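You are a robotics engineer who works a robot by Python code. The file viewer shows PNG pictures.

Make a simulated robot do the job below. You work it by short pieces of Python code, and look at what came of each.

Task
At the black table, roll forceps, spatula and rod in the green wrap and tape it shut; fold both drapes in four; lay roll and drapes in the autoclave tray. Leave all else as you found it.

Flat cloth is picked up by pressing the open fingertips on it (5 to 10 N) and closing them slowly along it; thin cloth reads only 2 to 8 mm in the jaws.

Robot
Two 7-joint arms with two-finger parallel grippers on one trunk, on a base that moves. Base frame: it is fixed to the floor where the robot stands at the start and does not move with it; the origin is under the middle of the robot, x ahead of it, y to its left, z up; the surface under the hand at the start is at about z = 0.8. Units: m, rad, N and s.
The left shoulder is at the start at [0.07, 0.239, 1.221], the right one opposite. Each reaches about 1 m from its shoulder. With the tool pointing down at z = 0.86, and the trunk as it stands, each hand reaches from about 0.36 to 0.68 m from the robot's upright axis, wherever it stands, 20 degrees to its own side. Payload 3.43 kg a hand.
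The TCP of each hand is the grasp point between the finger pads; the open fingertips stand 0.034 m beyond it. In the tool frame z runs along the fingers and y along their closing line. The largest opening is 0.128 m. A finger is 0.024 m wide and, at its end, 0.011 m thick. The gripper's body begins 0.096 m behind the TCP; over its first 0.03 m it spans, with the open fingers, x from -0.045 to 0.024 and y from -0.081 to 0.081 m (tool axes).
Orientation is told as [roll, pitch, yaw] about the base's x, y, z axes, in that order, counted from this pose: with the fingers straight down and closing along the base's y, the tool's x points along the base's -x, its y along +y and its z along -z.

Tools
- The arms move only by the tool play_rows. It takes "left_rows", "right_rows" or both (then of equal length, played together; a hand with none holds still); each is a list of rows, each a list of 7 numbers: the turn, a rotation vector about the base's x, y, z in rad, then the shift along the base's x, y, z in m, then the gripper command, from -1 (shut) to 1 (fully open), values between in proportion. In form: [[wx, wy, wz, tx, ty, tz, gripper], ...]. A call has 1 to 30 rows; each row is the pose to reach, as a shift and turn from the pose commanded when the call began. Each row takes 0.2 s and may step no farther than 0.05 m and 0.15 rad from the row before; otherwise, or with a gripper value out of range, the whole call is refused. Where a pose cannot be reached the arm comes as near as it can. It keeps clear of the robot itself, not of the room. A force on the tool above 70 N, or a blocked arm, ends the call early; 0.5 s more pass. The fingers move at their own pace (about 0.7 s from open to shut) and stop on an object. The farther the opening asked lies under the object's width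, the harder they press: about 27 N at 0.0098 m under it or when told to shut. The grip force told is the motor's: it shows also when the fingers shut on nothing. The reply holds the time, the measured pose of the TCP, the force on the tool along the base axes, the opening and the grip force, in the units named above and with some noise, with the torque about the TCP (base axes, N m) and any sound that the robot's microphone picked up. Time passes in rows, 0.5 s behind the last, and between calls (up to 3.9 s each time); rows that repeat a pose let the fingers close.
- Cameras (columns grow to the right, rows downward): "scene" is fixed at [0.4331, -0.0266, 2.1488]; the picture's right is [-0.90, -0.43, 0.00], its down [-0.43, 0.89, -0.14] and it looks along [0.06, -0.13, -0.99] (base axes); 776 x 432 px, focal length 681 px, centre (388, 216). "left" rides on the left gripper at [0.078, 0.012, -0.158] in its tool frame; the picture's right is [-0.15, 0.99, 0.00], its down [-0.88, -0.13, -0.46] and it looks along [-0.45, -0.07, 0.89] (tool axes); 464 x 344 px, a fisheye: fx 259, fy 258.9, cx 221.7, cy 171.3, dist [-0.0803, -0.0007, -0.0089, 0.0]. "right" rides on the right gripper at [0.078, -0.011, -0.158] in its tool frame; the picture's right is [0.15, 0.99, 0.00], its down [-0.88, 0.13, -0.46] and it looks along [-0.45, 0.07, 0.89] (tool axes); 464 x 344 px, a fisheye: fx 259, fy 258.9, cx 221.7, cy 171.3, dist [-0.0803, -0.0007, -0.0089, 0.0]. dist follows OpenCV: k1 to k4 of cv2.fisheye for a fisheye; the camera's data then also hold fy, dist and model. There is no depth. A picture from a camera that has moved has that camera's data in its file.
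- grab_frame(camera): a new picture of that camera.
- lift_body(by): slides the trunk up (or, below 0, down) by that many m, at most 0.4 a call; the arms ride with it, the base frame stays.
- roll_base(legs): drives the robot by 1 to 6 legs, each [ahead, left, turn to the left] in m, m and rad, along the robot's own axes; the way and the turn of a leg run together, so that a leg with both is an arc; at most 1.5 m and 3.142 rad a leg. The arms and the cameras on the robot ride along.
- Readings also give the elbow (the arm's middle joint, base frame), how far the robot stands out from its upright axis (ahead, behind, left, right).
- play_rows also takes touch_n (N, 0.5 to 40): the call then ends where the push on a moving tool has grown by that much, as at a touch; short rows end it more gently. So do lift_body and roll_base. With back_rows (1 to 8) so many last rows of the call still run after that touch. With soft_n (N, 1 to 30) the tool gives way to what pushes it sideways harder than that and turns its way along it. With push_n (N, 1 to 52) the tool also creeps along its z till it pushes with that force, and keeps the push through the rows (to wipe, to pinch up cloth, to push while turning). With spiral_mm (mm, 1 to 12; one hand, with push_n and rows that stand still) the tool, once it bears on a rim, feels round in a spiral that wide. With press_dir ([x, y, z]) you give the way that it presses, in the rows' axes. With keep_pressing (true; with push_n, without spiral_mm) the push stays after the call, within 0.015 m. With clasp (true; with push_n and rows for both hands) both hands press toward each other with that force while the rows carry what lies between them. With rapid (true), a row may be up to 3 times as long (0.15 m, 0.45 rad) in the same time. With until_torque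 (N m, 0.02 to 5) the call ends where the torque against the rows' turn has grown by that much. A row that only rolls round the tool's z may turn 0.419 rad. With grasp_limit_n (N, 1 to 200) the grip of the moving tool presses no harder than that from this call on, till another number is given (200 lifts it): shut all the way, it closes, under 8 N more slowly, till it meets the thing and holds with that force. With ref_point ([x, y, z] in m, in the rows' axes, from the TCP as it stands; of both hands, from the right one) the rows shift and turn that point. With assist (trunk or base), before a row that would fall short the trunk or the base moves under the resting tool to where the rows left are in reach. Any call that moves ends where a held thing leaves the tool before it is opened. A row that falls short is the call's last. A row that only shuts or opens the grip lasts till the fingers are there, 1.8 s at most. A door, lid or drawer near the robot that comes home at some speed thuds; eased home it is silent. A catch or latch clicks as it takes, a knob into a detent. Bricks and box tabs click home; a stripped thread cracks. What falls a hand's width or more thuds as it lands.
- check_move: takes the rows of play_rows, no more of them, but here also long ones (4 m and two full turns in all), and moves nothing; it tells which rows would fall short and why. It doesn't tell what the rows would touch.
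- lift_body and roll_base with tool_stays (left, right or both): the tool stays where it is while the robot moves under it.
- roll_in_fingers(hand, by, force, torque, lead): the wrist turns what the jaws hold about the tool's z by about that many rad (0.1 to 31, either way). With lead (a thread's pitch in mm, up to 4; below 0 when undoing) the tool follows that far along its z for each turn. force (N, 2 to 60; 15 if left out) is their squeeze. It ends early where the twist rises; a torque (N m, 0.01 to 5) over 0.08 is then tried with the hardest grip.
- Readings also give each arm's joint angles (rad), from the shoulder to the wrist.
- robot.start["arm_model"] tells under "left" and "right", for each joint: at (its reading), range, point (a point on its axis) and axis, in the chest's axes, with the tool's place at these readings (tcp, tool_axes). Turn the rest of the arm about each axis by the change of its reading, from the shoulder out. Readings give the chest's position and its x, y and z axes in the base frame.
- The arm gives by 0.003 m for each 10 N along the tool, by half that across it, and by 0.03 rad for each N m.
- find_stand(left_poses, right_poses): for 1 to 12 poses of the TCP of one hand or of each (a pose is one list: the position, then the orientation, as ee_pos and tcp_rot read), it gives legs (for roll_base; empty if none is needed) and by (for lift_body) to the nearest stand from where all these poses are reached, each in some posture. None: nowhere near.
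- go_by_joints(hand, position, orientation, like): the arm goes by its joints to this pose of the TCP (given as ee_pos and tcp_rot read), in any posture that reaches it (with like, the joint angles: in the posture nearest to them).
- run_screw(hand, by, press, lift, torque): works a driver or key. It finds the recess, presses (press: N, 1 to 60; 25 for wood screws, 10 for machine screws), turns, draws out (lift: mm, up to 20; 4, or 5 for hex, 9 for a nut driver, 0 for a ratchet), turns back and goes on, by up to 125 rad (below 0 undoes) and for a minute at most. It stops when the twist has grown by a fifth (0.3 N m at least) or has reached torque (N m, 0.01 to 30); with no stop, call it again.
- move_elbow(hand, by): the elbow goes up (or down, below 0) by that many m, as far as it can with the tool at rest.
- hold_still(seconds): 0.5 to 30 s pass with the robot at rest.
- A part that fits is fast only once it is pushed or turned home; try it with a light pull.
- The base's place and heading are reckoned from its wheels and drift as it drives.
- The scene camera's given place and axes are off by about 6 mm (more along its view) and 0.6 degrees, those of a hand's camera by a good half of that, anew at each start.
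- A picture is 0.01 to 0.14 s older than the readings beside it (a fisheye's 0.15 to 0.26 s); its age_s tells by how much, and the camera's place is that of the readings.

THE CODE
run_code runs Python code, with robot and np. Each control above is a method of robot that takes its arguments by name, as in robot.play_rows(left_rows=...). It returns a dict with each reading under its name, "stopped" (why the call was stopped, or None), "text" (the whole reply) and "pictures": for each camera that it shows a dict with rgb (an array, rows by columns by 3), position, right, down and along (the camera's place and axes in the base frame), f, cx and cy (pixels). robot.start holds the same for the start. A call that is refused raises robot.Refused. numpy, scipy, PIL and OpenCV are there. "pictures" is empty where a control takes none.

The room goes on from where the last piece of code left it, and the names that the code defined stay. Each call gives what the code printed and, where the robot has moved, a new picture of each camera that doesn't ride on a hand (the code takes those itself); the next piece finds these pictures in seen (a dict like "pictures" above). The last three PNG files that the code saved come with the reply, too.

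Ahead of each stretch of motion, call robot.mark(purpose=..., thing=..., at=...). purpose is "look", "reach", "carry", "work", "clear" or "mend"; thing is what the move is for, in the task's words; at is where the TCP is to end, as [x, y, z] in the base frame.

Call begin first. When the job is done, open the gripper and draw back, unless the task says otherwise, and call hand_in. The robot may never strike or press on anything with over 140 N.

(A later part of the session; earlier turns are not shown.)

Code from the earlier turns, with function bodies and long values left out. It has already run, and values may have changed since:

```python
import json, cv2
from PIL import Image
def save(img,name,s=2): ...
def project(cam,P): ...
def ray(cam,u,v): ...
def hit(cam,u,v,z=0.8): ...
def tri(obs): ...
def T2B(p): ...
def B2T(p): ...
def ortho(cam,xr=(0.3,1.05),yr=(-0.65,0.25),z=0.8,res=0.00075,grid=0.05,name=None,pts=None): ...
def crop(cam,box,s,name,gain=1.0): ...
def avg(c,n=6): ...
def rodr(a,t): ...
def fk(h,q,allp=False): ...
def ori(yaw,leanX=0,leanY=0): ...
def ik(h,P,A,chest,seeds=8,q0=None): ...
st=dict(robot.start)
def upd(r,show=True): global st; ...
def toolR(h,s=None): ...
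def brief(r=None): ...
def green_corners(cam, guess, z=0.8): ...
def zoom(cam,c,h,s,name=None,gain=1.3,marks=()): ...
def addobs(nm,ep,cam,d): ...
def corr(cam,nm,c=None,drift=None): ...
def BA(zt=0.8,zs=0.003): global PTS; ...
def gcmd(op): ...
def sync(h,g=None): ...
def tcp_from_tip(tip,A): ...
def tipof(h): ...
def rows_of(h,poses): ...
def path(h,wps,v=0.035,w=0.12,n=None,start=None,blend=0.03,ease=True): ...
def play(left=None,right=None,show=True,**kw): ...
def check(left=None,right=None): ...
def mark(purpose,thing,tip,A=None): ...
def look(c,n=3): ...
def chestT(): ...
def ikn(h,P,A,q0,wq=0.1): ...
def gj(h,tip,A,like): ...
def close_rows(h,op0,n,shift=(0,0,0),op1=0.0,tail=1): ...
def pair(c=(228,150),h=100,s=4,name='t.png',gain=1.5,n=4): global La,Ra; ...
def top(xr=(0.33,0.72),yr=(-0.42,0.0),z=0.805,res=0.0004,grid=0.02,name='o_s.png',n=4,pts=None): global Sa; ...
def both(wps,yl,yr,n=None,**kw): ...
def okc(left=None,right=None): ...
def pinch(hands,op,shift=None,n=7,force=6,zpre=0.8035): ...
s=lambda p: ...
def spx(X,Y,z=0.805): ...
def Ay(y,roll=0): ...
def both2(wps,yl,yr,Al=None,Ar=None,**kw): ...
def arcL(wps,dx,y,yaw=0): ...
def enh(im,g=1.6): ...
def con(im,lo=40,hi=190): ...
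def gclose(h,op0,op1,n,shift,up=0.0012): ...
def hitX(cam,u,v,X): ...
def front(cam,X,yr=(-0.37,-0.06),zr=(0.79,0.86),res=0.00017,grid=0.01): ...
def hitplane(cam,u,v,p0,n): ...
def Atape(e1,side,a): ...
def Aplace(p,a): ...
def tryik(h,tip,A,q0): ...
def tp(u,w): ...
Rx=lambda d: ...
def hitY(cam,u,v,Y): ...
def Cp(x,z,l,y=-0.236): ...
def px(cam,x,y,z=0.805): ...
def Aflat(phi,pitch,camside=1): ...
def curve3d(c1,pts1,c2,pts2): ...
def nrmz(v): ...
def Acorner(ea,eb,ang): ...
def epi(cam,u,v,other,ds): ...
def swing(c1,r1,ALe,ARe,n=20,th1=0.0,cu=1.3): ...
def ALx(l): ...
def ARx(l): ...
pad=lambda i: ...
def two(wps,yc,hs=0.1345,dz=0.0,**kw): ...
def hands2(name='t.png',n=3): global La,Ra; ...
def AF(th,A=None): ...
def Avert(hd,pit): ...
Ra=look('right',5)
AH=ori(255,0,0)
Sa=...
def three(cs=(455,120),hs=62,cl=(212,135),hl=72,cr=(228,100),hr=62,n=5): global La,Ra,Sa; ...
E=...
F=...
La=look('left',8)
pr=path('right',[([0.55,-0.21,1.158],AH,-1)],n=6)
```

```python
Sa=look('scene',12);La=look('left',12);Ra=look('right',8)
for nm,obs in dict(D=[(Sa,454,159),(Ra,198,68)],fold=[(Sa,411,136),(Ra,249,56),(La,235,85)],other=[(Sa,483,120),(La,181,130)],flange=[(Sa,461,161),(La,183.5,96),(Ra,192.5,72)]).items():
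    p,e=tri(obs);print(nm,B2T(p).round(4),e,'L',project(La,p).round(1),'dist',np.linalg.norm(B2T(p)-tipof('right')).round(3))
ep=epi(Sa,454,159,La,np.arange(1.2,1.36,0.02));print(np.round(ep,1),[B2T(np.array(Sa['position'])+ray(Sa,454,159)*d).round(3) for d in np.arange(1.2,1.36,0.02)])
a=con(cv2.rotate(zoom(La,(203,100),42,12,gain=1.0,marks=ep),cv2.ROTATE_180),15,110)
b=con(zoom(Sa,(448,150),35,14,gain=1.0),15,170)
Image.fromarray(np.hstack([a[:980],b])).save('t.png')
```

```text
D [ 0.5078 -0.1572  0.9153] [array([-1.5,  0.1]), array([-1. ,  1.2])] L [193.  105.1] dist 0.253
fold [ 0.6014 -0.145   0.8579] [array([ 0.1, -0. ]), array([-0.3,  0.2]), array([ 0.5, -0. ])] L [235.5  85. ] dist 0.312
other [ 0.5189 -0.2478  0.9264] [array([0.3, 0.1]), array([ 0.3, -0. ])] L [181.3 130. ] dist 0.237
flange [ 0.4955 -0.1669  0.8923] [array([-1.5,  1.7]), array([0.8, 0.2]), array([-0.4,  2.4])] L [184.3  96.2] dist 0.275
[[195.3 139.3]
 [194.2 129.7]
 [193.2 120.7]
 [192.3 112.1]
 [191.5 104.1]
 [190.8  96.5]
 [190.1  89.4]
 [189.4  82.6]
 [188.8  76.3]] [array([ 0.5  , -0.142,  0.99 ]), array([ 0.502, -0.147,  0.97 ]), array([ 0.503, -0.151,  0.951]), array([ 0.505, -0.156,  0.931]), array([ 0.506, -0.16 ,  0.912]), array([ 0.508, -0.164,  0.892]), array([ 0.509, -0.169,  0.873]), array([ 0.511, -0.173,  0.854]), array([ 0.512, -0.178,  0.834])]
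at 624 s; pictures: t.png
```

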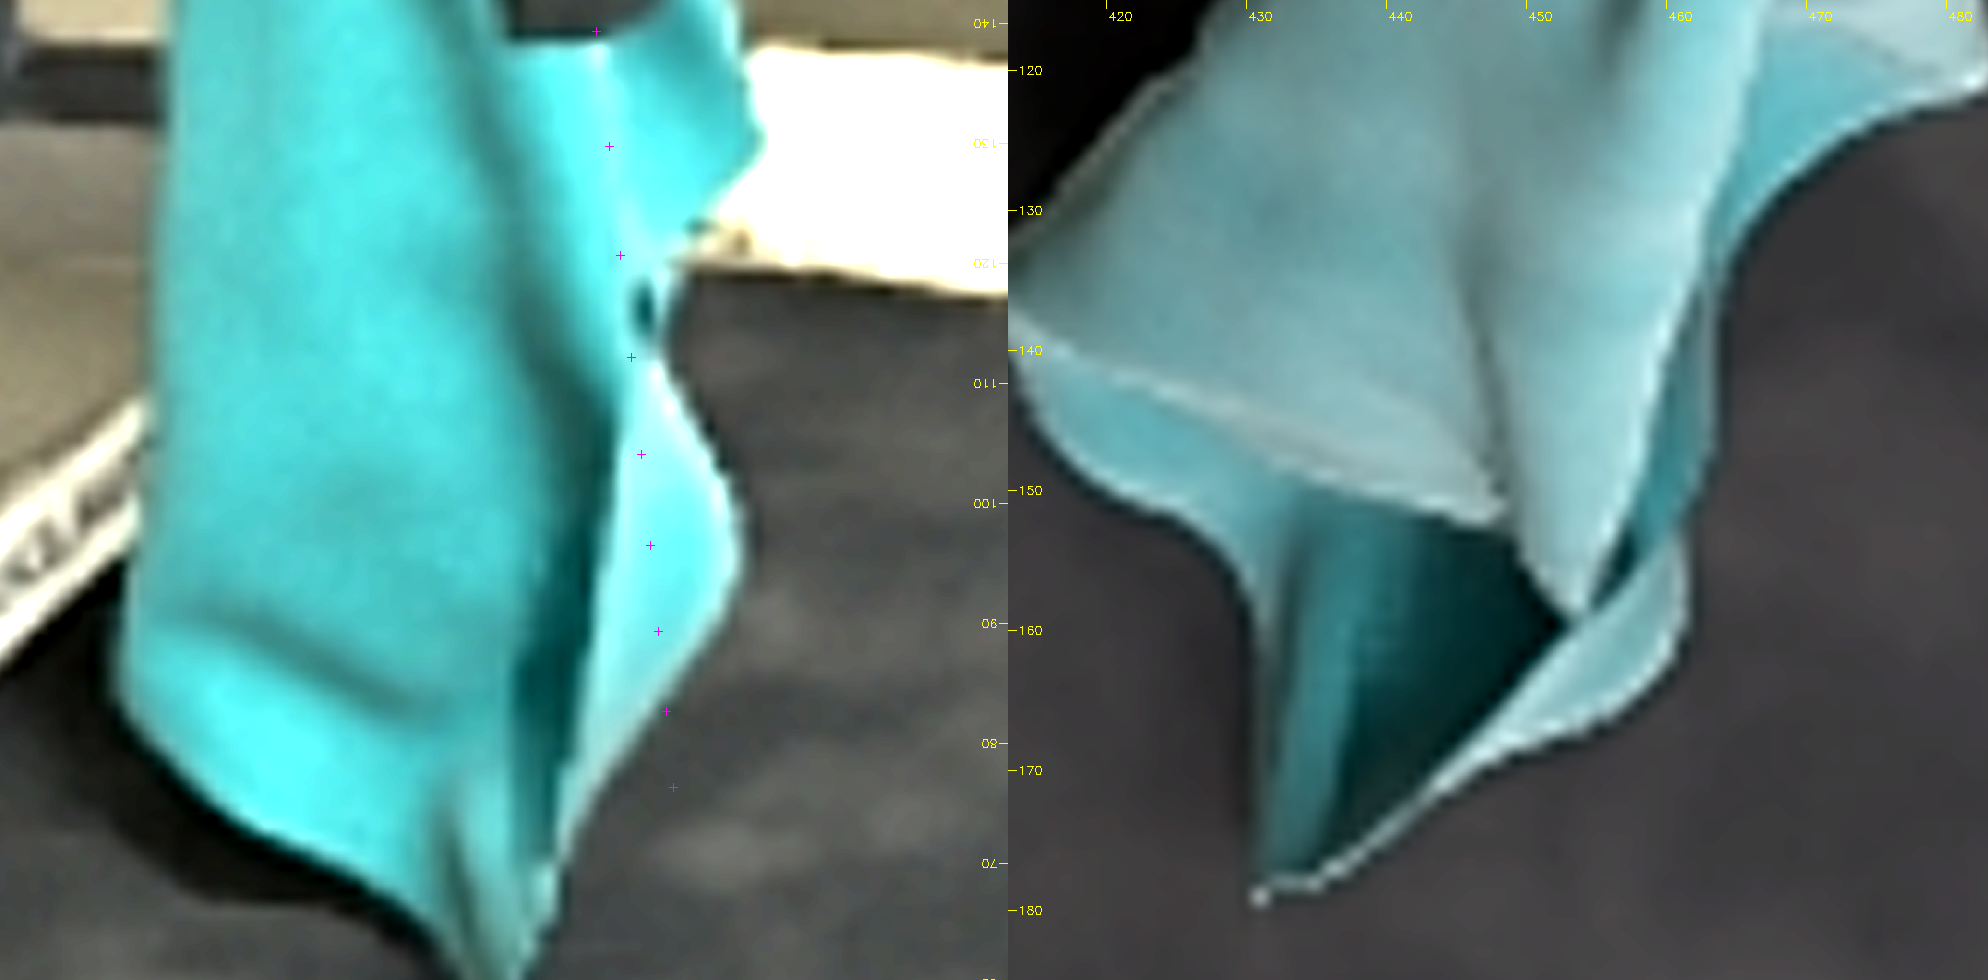

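```python
AS=Avert(-8,25)
p0=np.array([0.468,-0.152,0.985])
print(tryik('left',p0,AS,st['left_joint angles']),tryik('left',[0.53,-0.16,0.925],AS,st['left_joint angles']))
pl=path('left',[(p0,AS,gcmd(0.028))],n=16)
if okc(left=pl):
    mark('reach','teal drape',[0.528,-0.16,0.93],AS)
    play(left=pl+[pl[-1]])
    Sa=look('scene',8);La=look('left',8);Ra=look('right',5)
    a=con(cv2.rotate(zoom(La,(223,120),100,5,gain=1.0),cv2.ROTATE_180),10,140)
    b=con(zoom(Sa,(450,140),50,10,gain=1.0),15,170)
    Image.fromarray(np.hstack([a,b])).save('t.png')
```

```text
(array([ 0.25,  0.08, -0.82,  2.51, -0.48, -1.7 ,  0.48]), np.float64(0.0103), array([0.14, 0.05, 0.82])) (array([ 0.52,  0.37, -1.09,  2.32, -0.32, -1.59,  0.98]), np.float64(0.0), array([0.23, 0.17, 0.89]))
check: left hand would fall short: row 4, 5, 6, 7, 8, 9, 10, 11, 12, 13, 14, 15, 16 (row 4: joint 4 at its end (1 is at the shoulder); short by 0.008 m and 0.035 rad; the last pose is in reach with the trunk moved by 0.05 m; with assist the robot looks for a place from which the rows are in reach)
at 624 s; pictures: scene
```

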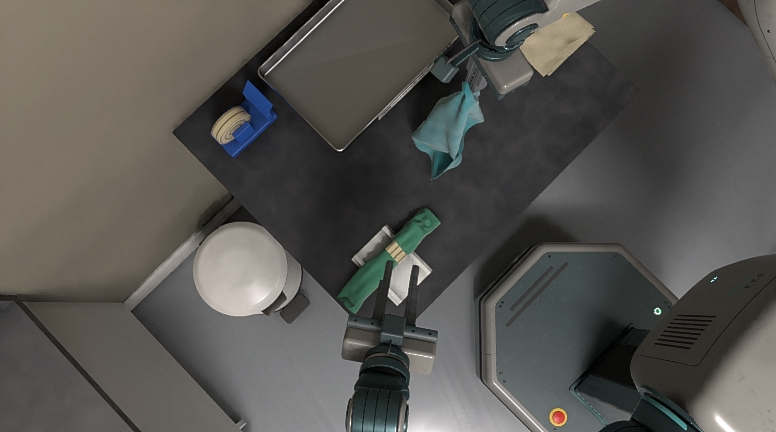

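```python
AH=ori(210);AS=Avert(-53,27)
HP=np.array([0.56,-0.215,1.16])
p0=np.array([0.535,-0.105,0.99])
print(tryik('left',p0,AS,st['left_joint angles']),tryik('left',[0.575,-0.16,0.925],AS,st['left_joint angles']))
pl=path('left',[(p0,AS,gcmd(0.028))],n=18);pr=path('right',[(HP,AH,-1)],n=15)
def view2(cl=(223,120),hl=100,cs=(440,145),hs=50):
    global Sa,La,Ra
    Sa=look('scene',8);La=look('left',8);Ra=look('right',5)
    a=con(cv2.rotate(zoom(La,cl,hl,500//hl,gain=1.0),cv2.ROTATE_180),10,150)
    b=con(zoom(Sa,cs,hs,500//hs,gain=1.0),15,170)
    H=max(a.shape[0],b.shape[0]);pad=lambda i:np.pad(i,((0,H-i.shape[0]),(0,0),(0,0)))
    Image.fromarray(np.hstack([pad(a),pad(b)])).save('t.png')
    Image.fromarray(con(zoom(Ra,(225,95),80,5,gain=1.0),5,190)).save('s.png')
if okc(pl,pr):
    mark('reach','teal drape',[0.578,-0.16,0.93],AS)
    play(pl+[pl[-1]]*3,pr)
    view2()
```

```text
(array([ 1.09,  1.01, -1.36,  2.25,  0.77, -0.54,  0.55]), np.float64(0.0), array([0.24, 0.39, 1.12])) (array([ 0.94,  0.81, -1.29,  2.06,  0.67, -0.55,  0.49]), np.float64(0.0), array([0.27, 0.33, 1.05]))
check: every row is in reach
L T [ 0.5166 -0.0813  1.0067] z [ 0.53 -0.71 -0.46] x [-0.28  0.36 -0.89] F [-2.2  0.7  4. ] op 0.0293 g 0.0 q [ 1.32  1.03 -1.64  2.26  0.6  -0.46  0.79] elb [0.25 0.39 1.17]
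R T [ 0.559  -0.2153  1.1945] z [-0.01 -0.   -1.  ] x [ 0.86  0.5  -0.  ] F [-0.1  0.8  0.2] op 0.0027 g 26.3 q [ 1.98  0.26 -1.66  1.47 -1.18  1.63  0.68] elb [ 0.41 -0.52  1.4 ]
t 628.2 chest [-0.049 -0.201  1.234]
at 628 s; pictures: scene, t.png, s.png
```

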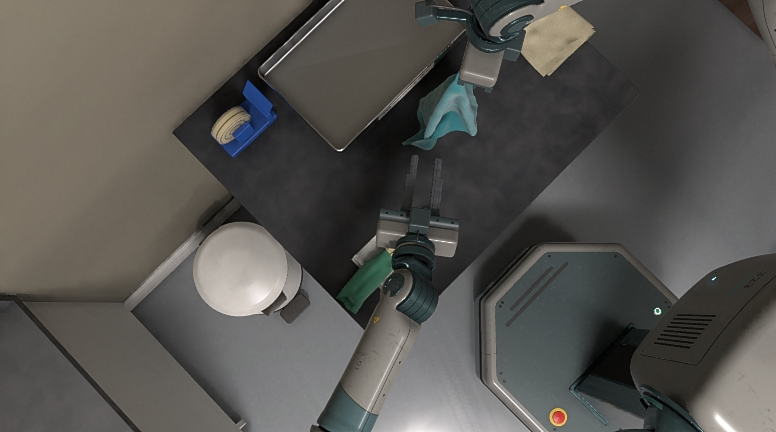

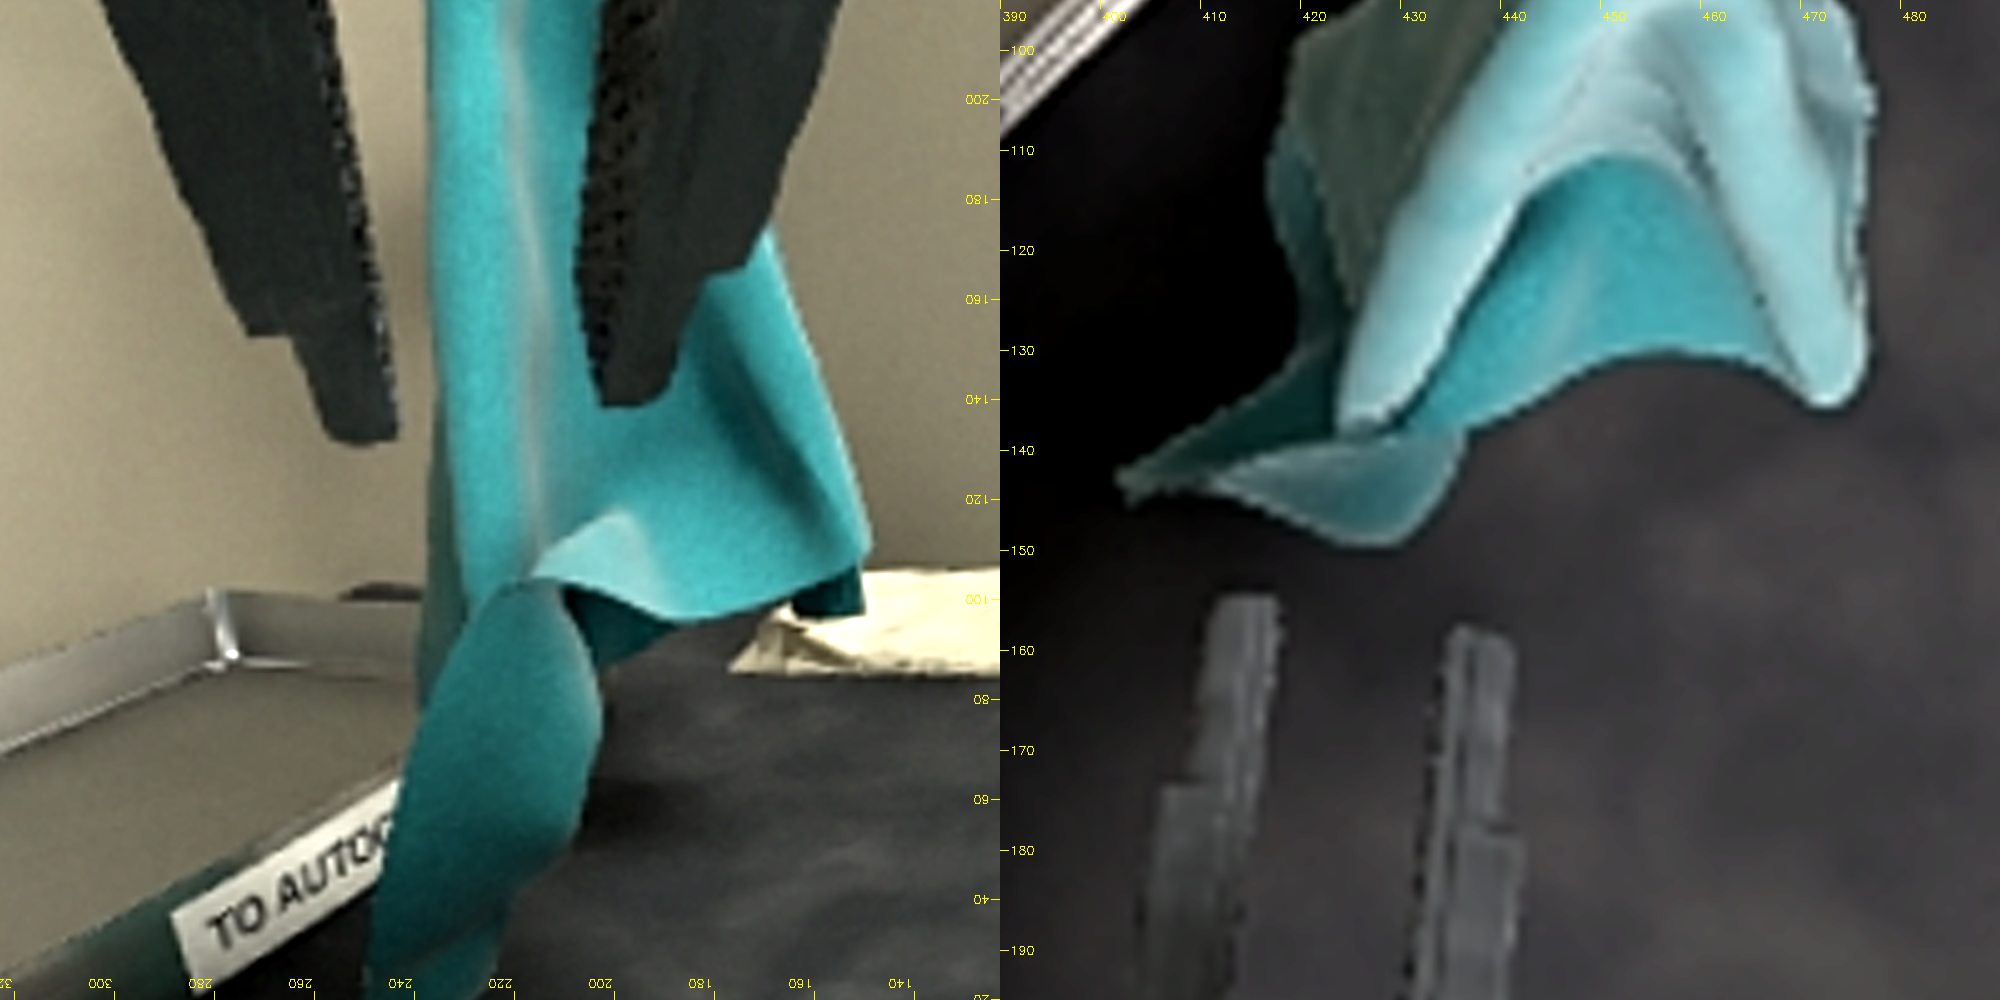

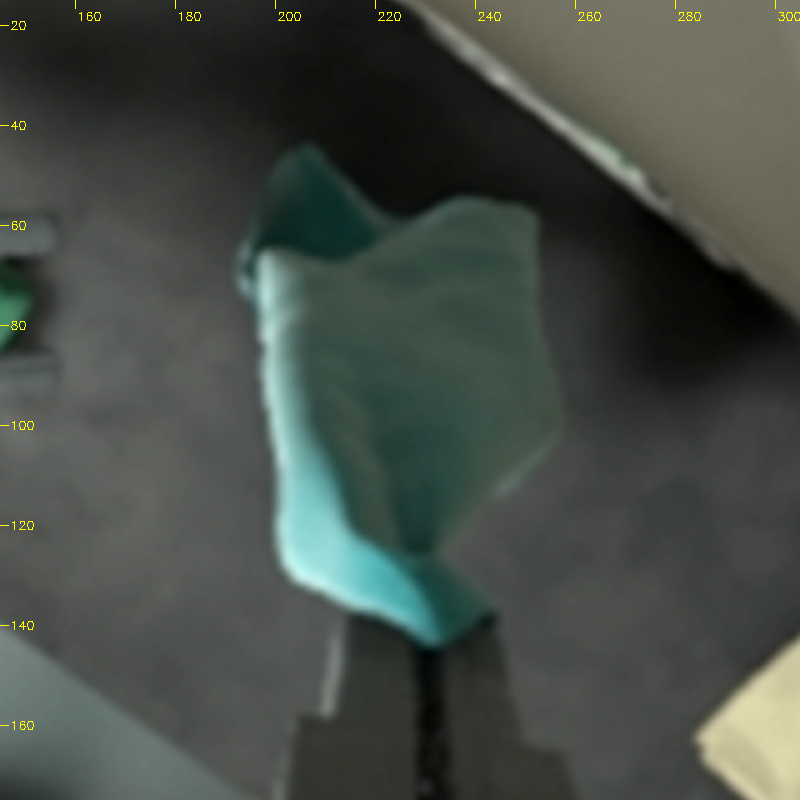

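```python
Sa=look('scene',12);La=look('left',12)
for nm,obs in dict(E=[(Sa,477,105),(La,149.5,97)],crestE=[(Sa,473,135.5),(La,148.5,110)],crestD=[(Sa,425,138),(La,228,97),(Ra,198,65)],tip=[(Sa,402,143),(Ra,206,44)]).items():
    p,e=tri(obs);print(nm,B2T(p).round(4),e,'dist',np.linalg.norm(B2T(p)-tipof('right')).round(3))
ep=epi(La,149.5,97,Sa,np.arange(0.28,0.44,0.02));print(np.round(ep,1),[B2T(np.array(La['position'])+ray(La,149.5,97)*d).round(3) for d in np.arange(0.28,0.44,0.02)])
a=con(cv2.rotate(zoom(La,(170,115),35,14,gain=1.3),cv2.ROTATE_180),10,170)
b=con(zoom(Sa,(462,108),35,14,gain=1.0,marks=ep),15,190)
Image.fromarray(np.hstack([a,b])).save('t.png')
Image.fromarray(cv2.rotate(cv2.resize(La['rgb'],None,fx=3,fy=3,interpolation=cv2.INTER_CUBIC),cv2.ROTATE_180)).save('s.png')
```

```text
E [ 0.5423 -0.2744  0.89  ] [array([4.5, 2.3]), array([ 6.6, -0.6])] dist 0.277
crestE [ 0.5107 -0.213   0.9287] [array([0.4, 0.2]), array([ 0.8, -0.1])] dist 0.237
crestD [ 0.5727 -0.1458  0.9332] [array([-0.8, -1.5]), array([-0.4, -0.8]), array([-1.3,  1. ])] dist 0.238
tip [ 0.6088 -0.1277  0.8284] [array([-0.2, -0.1]), array([-0. ,  0.2])] dist 0.347
[[467.2 146.4]
 [471.3 138.4]
 [475.3 130.5]
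 [479.3 122.7]
 [483.2 115. ]
 [487.1 107.3]
 [490.9  99.8]
 [494.6  92.4]] [array([ 0.505, -0.193,  0.92 ]), array([ 0.511, -0.211,  0.914]), array([ 0.517, -0.229,  0.907]), array([ 0.523, -0.247,  0.901]), array([ 0.529, -0.265,  0.894]), array([ 0.535, -0.283,  0.888]), array([ 0.541, -0.301,  0.882]), array([ 0.547, -0.319,  0.875])]
at 628 s; pictures: t.png, s.png
```

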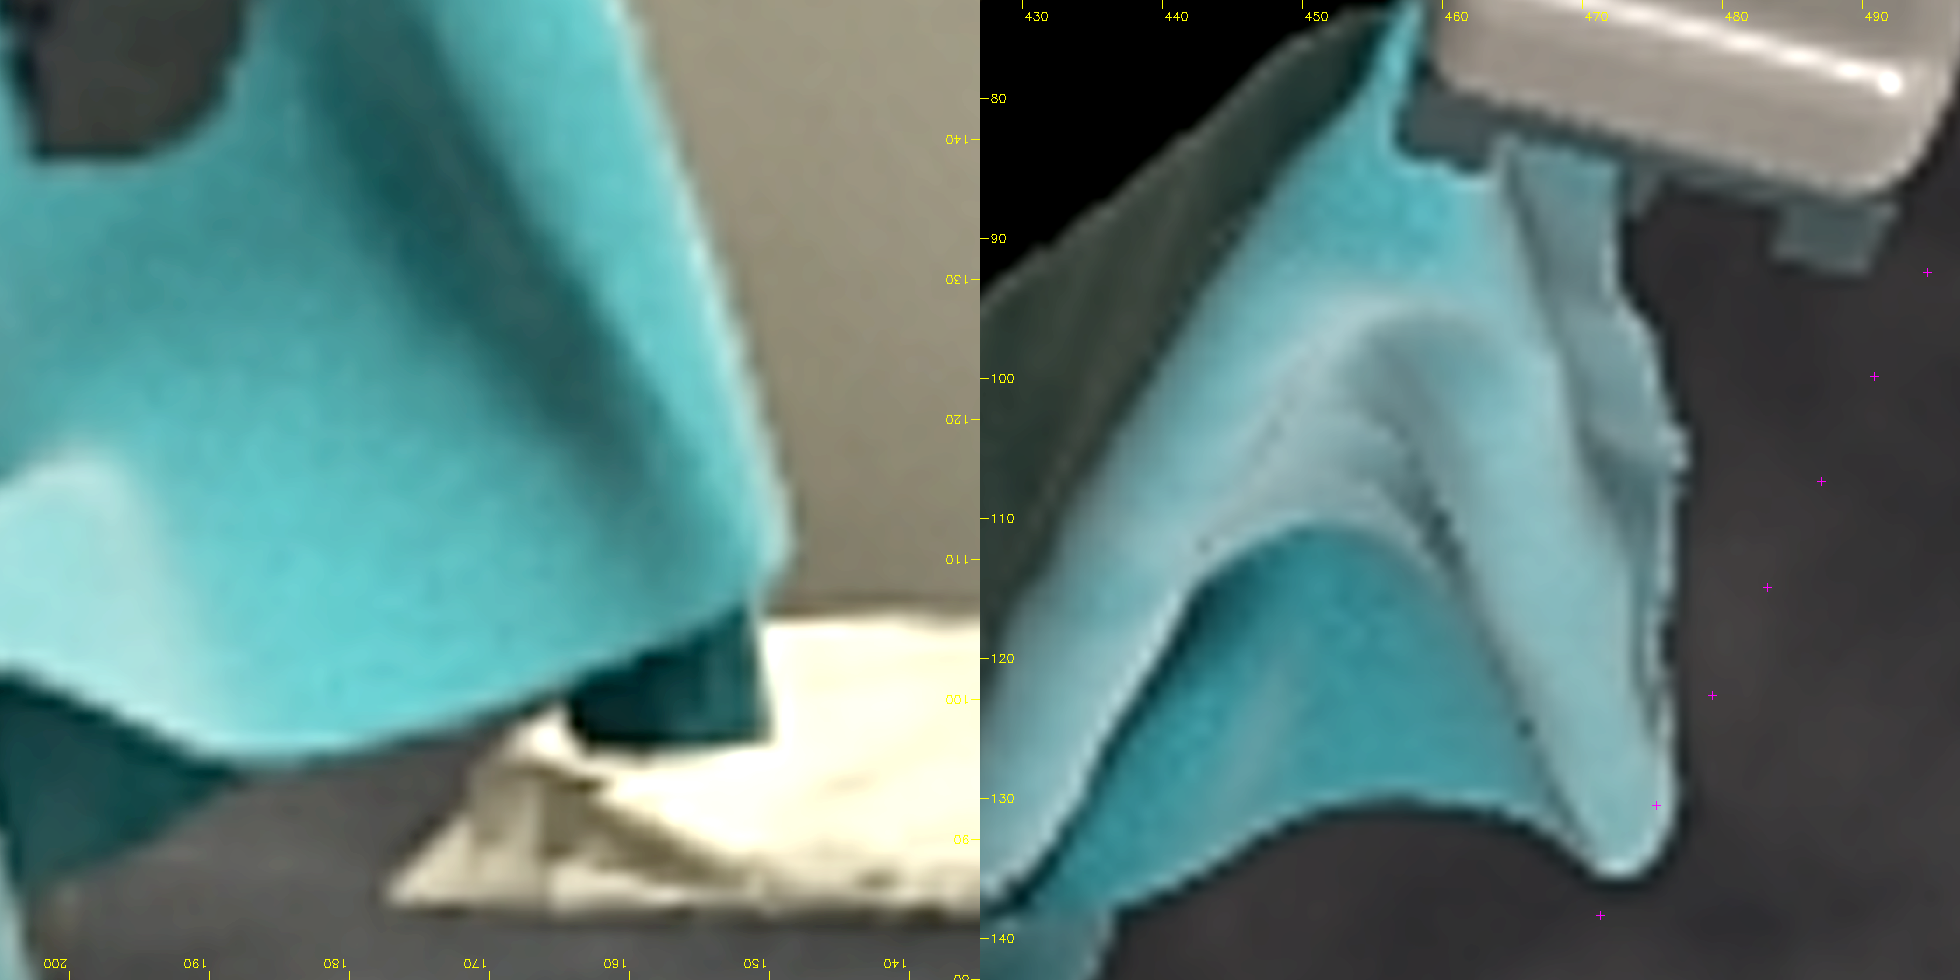

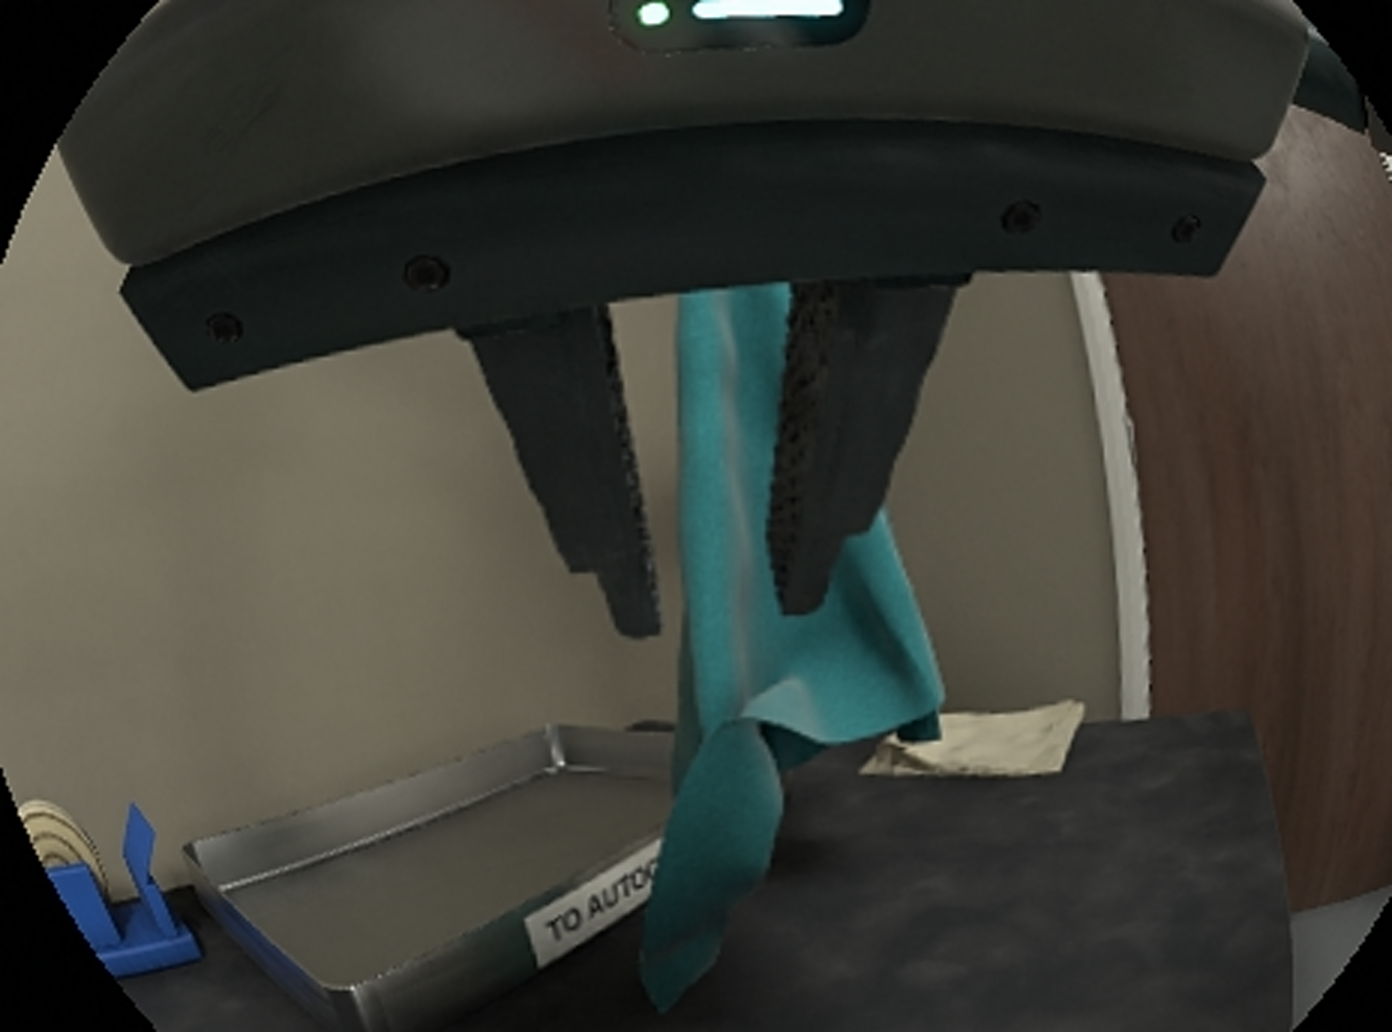

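```python
AH=ori(132);HP=np.array([0.565,-0.215,1.18]);AS=Avert(-53,22)
p0=np.array([0.507,-0.128,0.945])
pl=path('left',[(p0,AS,gcmd(0.024))],n=20);pr=path('right',[(HP,AH,-1)],n=20)
if okc(pl,pr):
    play(pl+[pl[-1]]*4,pr)
    view2(cl=(223,125),hl=83,cs=(450,125),hs=50)
```

```text
check: every row is in reach
L T [ 0.488  -0.1035  0.9588] z [ 0.56 -0.74 -0.38] x [-0.23  0.3  -0.93] F [-2.8  0.5  3.9] op 0.0232 g 0.0 q [ 0.99  1.   -1.47  2.28  0.26 -0.45  0.91] elb [0.23 0.38 1.09]
R T [ 0.5645 -0.2154  1.2145] z [-0.01  0.   -1.  ] x [ 0.67 -0.74 -0.  ] F [ 0.2  0.6 -0.1] op 0.0027 g 27.0 q [ 2.12  0.23 -1.84  1.42 -1.02  1.54  1.94] elb [ 0.38 -0.51  1.45]
t 633.1 chest [-0.049 -0.201  1.233]
at 633 s; pictures: scene, t.png, s.png
```

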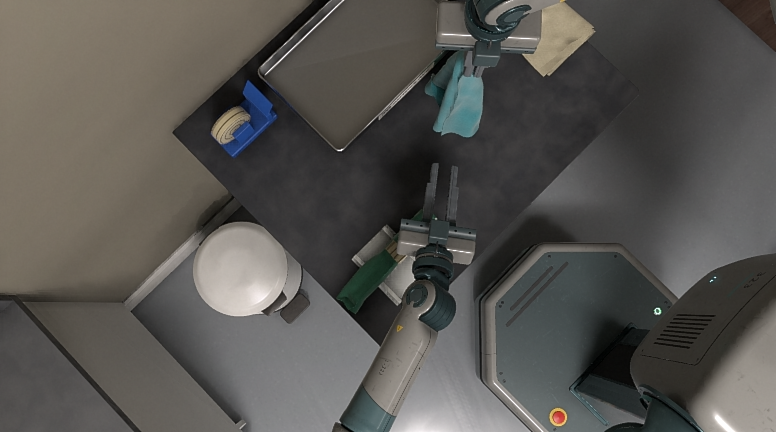

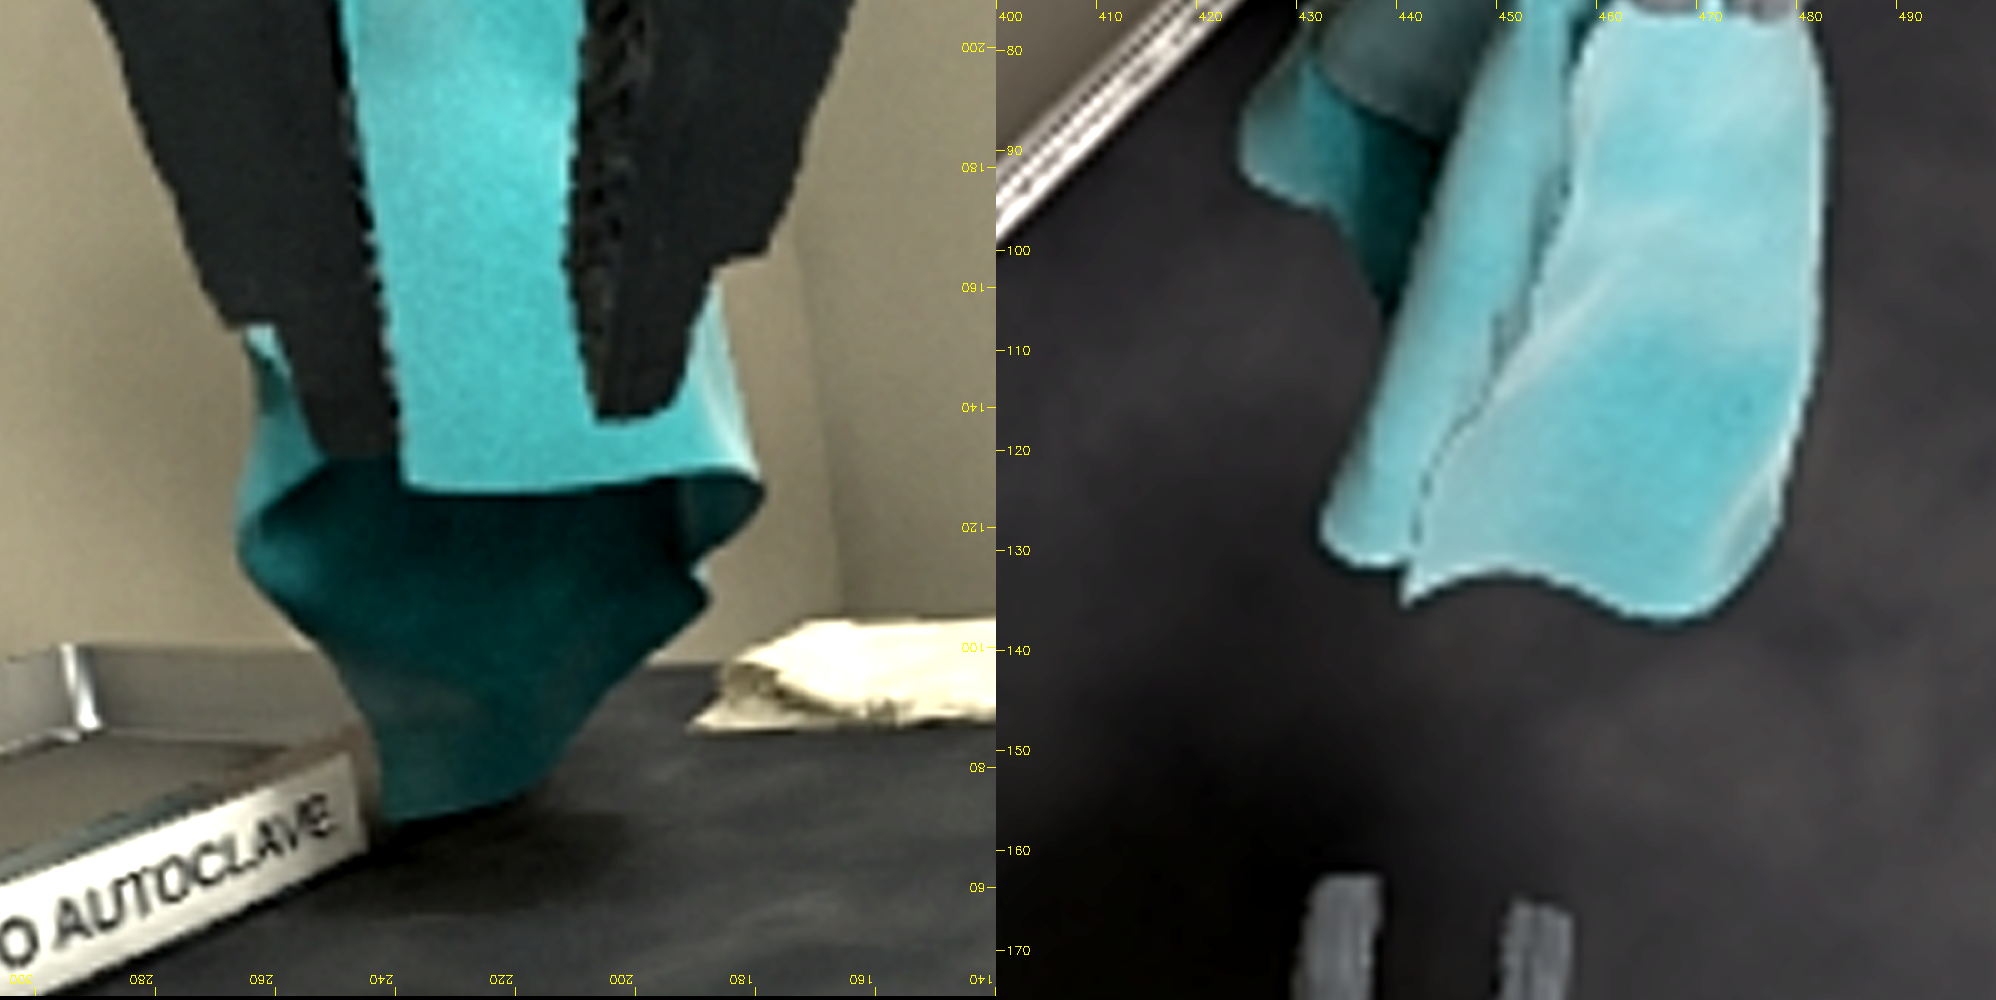

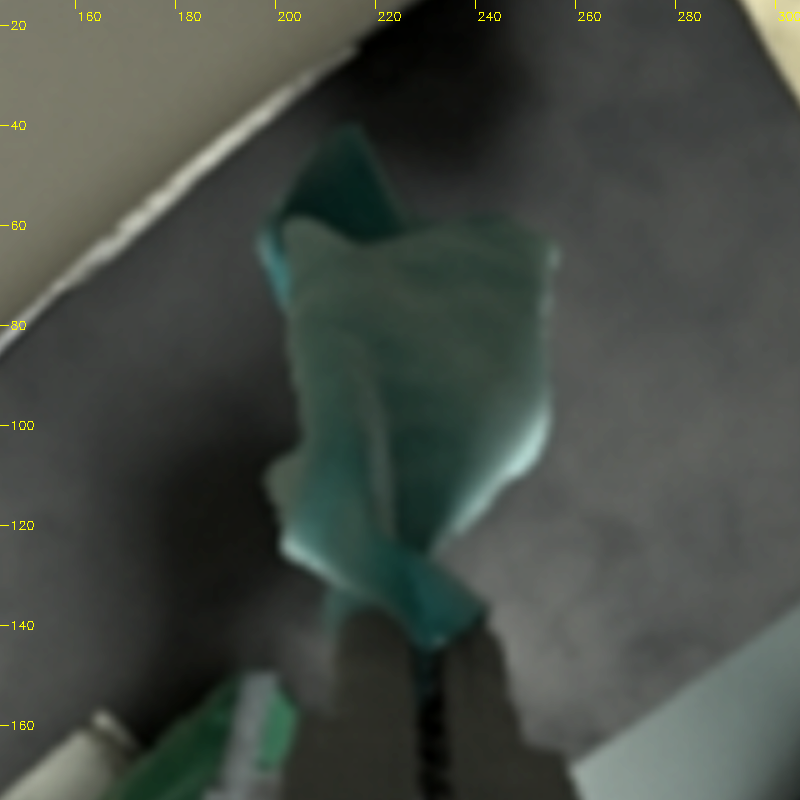

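```python
Sa=look('scene',12);La=look('left',12)
p,e=tri([(Sa,440.7,135.5),(La,238,127)]);Ec=B2T(p);print('E',Ec.round(4),e,np.linalg.norm(Ec-tipof('right')))
print(curve3d(Sa,[(443,134),(446,132.7),(450,132),(455,132.8),(460,135),(466,137),(471,136),(475,131)],La,[(238,127),(230,126),(220,126),(210,126.5),(200,128),(190,130),(182,129),(178.5,126)]))
print('crest',curve3d(Sa,[(433,127),(435,131),(439,131.5)],La,[(265,152),(258,143),(250,135),(245,130)]))
for uv in[(433,127),(436,131.5),(440,131.5),(442,124),(449,114),(456,102)]:
    ds=np.arange(1.12,1.31,0.03);print(uv,[(tuple(project(La,np.array(Sa['position'])+ray(Sa,*uv)*d).round(0)),round((np.array(Sa['position'])+ray(Sa,*uv)*d)[2],3)) for d in ds])
a=con(cv2.rotate(zoom(La,(235,130),41,12,gain=1.8),cv2.ROTATE_180),10,200)
b=con(zoom(Sa,(450,115),35,14,gain=1.0),15,220)
Image.fromarray(np.hstack([a[:980],b])).save('t.png')
```

```text
E [ 0.5536 -0.1705  0.9264] [array([-0., -0.]), array([-0.,  0.])] 0.258273898843962
[[ 0.5528 -0.1759  0.925   0.    ]
 [ 0.5508 -0.1821  0.9235  0.    ]
 [ 0.5467 -0.1886  0.9223  0.    ]
 [ 0.5392 -0.1945  0.9213  0.    ]
 [ 0.5297 -0.1982  0.9213  0.1   ]
 [ 0.5192 -0.2032  0.9219  0.    ]
 [ 0.5142 -0.2117  0.92    0.    ]
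 [ 0.516  -0.2247  0.9169  0.    ]]
crest [[ 0.5728 -0.1679  0.9426  0.    ]
 [ 0.5657 -0.1665  0.9369  0.    ]
 [ 0.5617 -0.172   0.93    1.2   ]]
(433, 127) [((np.float64(277.0), np.float64(272.0)), np.float64(1.077)), ((np.float64(273.0), np.float64(245.0)), np.float64(1.048)), ((np.float64(269.0), np.float64(216.0)), np.float64(1.019)), ((np.float64(264.0), np.float64(187.0)), np.float64(0.99)), ((np.float64(259.0), np.float64(158.0)), np.float64(0.961)), ((np.float64(254.0), np.float64(131.0)), np.float64(0.932)), ((np.float64(249.0), np.float64(106.0)), np.float64(0.903))]
(436, 131.5) [((np.float64(272.0), np.float64(275.0)), np.float64(1.075)), ((np.float64(268.0), np.float64(247.0)), np.float64(1.046)), ((np.float64(263.0), np.float64(217.0)), np.float64(1.017)), ((np.float64(258.0), np.float64(187.0)), np.float64(0.988)), ((np.float64(253.0), np.float64(158.0)), np.float64(0.959)), ((np.float64(248.0), np.float64(130.0)), np.float64(0.93)), ((np.float64(243.0), np.float64(104.0)), np.float64(0.901))]
(440, 131.5) [((np.float64(265.0), np.float64(276.0)), np.float64(1.076)), ((np.float64(261.0), np.float64(248.0)), np.float64(1.047)), ((np.float64(256.0), np.float64(218.0)), np.float64(1.018)), ((np.float64(251.0), np.float64(188.0)), np.float64(0.989)), ((np.float64(246.0), np.float64(159.0)), np.float64(0.96)), ((np.float64(241.0), np.float64(131.0)), np.float64(0.931)), ((np.float64(236.0), np.float64(106.0)), np.float64(0.902))]
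(442, 124) [((np.float64(263.0), np.float64(273.0)), np.float64(1.079)), ((np.float64(259.0), np.float64(246.0)), np.float64(1.05)), ((np.float64(255.0), np.float64(218.0)), np.float64(1.021)), ((np.float64(250.0), np.float64(190.0)), np.float64(0.992)), ((np.float64(245.0), np.float64(162.0)), np.float64(0.963)), ((np.float64(240.0), np.float64(136.0)), np.float64(0.935)), ((np.float64(235.0), np.float64(111.0)), np.float64(0.906))]
(449, 114) [((np.float64(255.0), np.float64(271.0)), np.float64(1.084)), ((np.float64(250.0), np.float64(246.0)), np.float64(1.055)), ((np.float64(246.0), np.float64(220.0)), np.float64(1.027)), ((np.float64(241.0), np.float64(193.0)), np.float64(0.998)), ((np.float64(237.0), np.float64(167.0)), np.float64(0.969)), ((np.float64(232.0), np.float64(143.0)), np.float64(0.941)), ((np.float64(228.0), np.float64(119.0)), np.float64(0.912))]
(456, 102) [((np.float64(247.0), np.float64(270.0)), np.float64(1.091)), ((np.float64(243.0), np.float64(246.0)), np.float64(1.062)), ((np.float64(239.0), np.float64(221.0)), np.float64(1.034)), ((np.float64(235.0), np.float64(197.0)), np.float64(1.005)), ((np.float64(230.0), np.float64(173.0)), np.float64(0.976)), ((np.float64(226.0), np.float64(150.0)), np.float64(0.948)), ((np.float64(222.0), np.float64(128.0)), np.float64(0.919))]
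at 633 s; pictures: t.png
```

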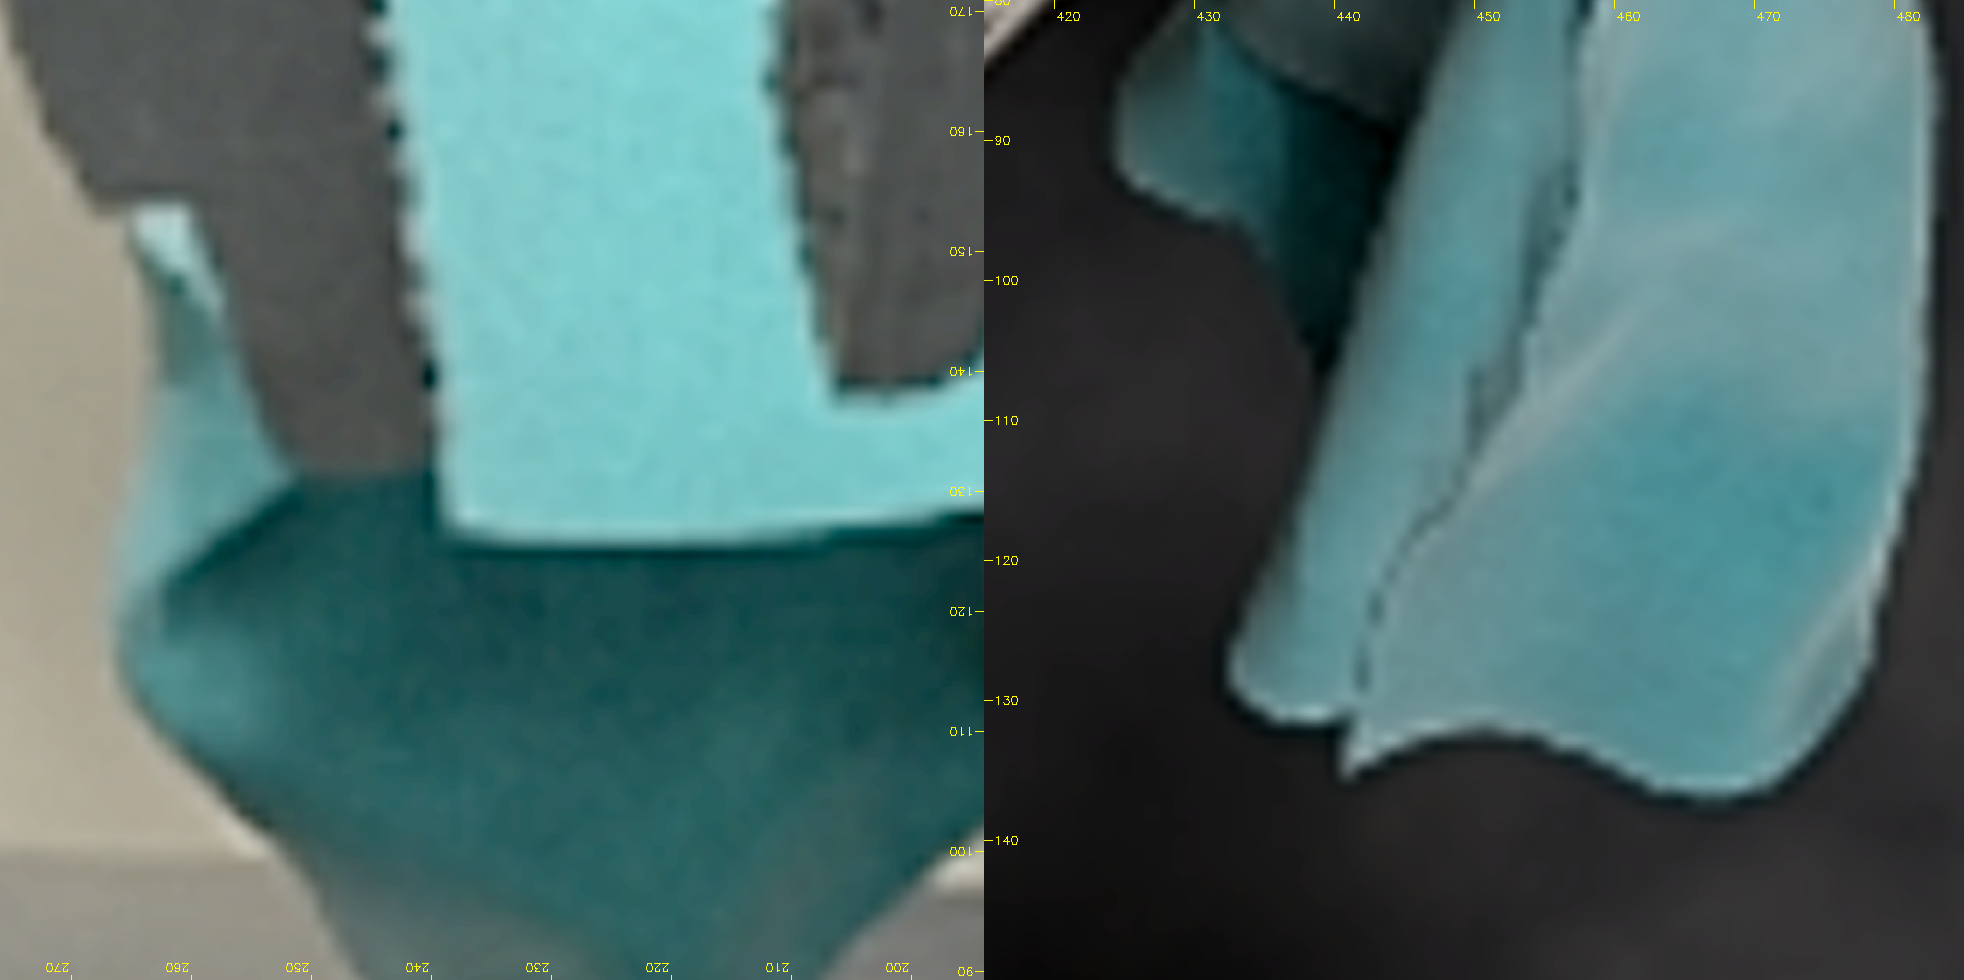

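```python
AS=Avert(-102,10)
p0=np.array([0.559,-0.148,0.925])
print(tryik('left',p0,AS,st['left_joint angles']))
pl=path('left',[([0.535,-0.13,0.935],Avert(-78,16),gcmd(0.02)),(p0,AS,gcmd(0.02))],n=13,blend=0.02)
if okc(left=pl):
    mark('reach','teal drape',[0.54,-0.19,0.933],AS)
    play(left=pl+[pl[-1]]*2)
    view2(cl=(223,140),hl=50,cs=(440,130),hs=25)
```

```text
(array([ 1.18,  0.65, -1.61,  1.26, -0.25,  1.1 ,  1.27]), np.float64(0.0), array([0.35, 0.28, 1.09]))
check: every row is in reach
L T [ 0.5655 -0.116   0.9321] z [-0.2  -0.96 -0.18] x [ 0.03  0.17 -0.98] F [-1.5 -0.9  3.1] op 0.0201 g 0.1 q [ 1.46  0.6  -2.14  1.3   0.23  1.08  0.94] elb [0.38 0.26 1.18]
R T [ 0.5643 -0.2156  1.2147] z [-0.01  0.   -1.  ] x [ 0.67 -0.74 -0.  ] F [0.2 0.5 0. ] op 0.0027 g 27.0 q [ 2.12  0.23 -1.84  1.42 -1.02  1.54  1.94] elb [ 0.38 -0.51  1.45]
t 636.5 chest [-0.048 -0.201  1.233]
at 637 s; pictures: scene, t.png, s.png
```

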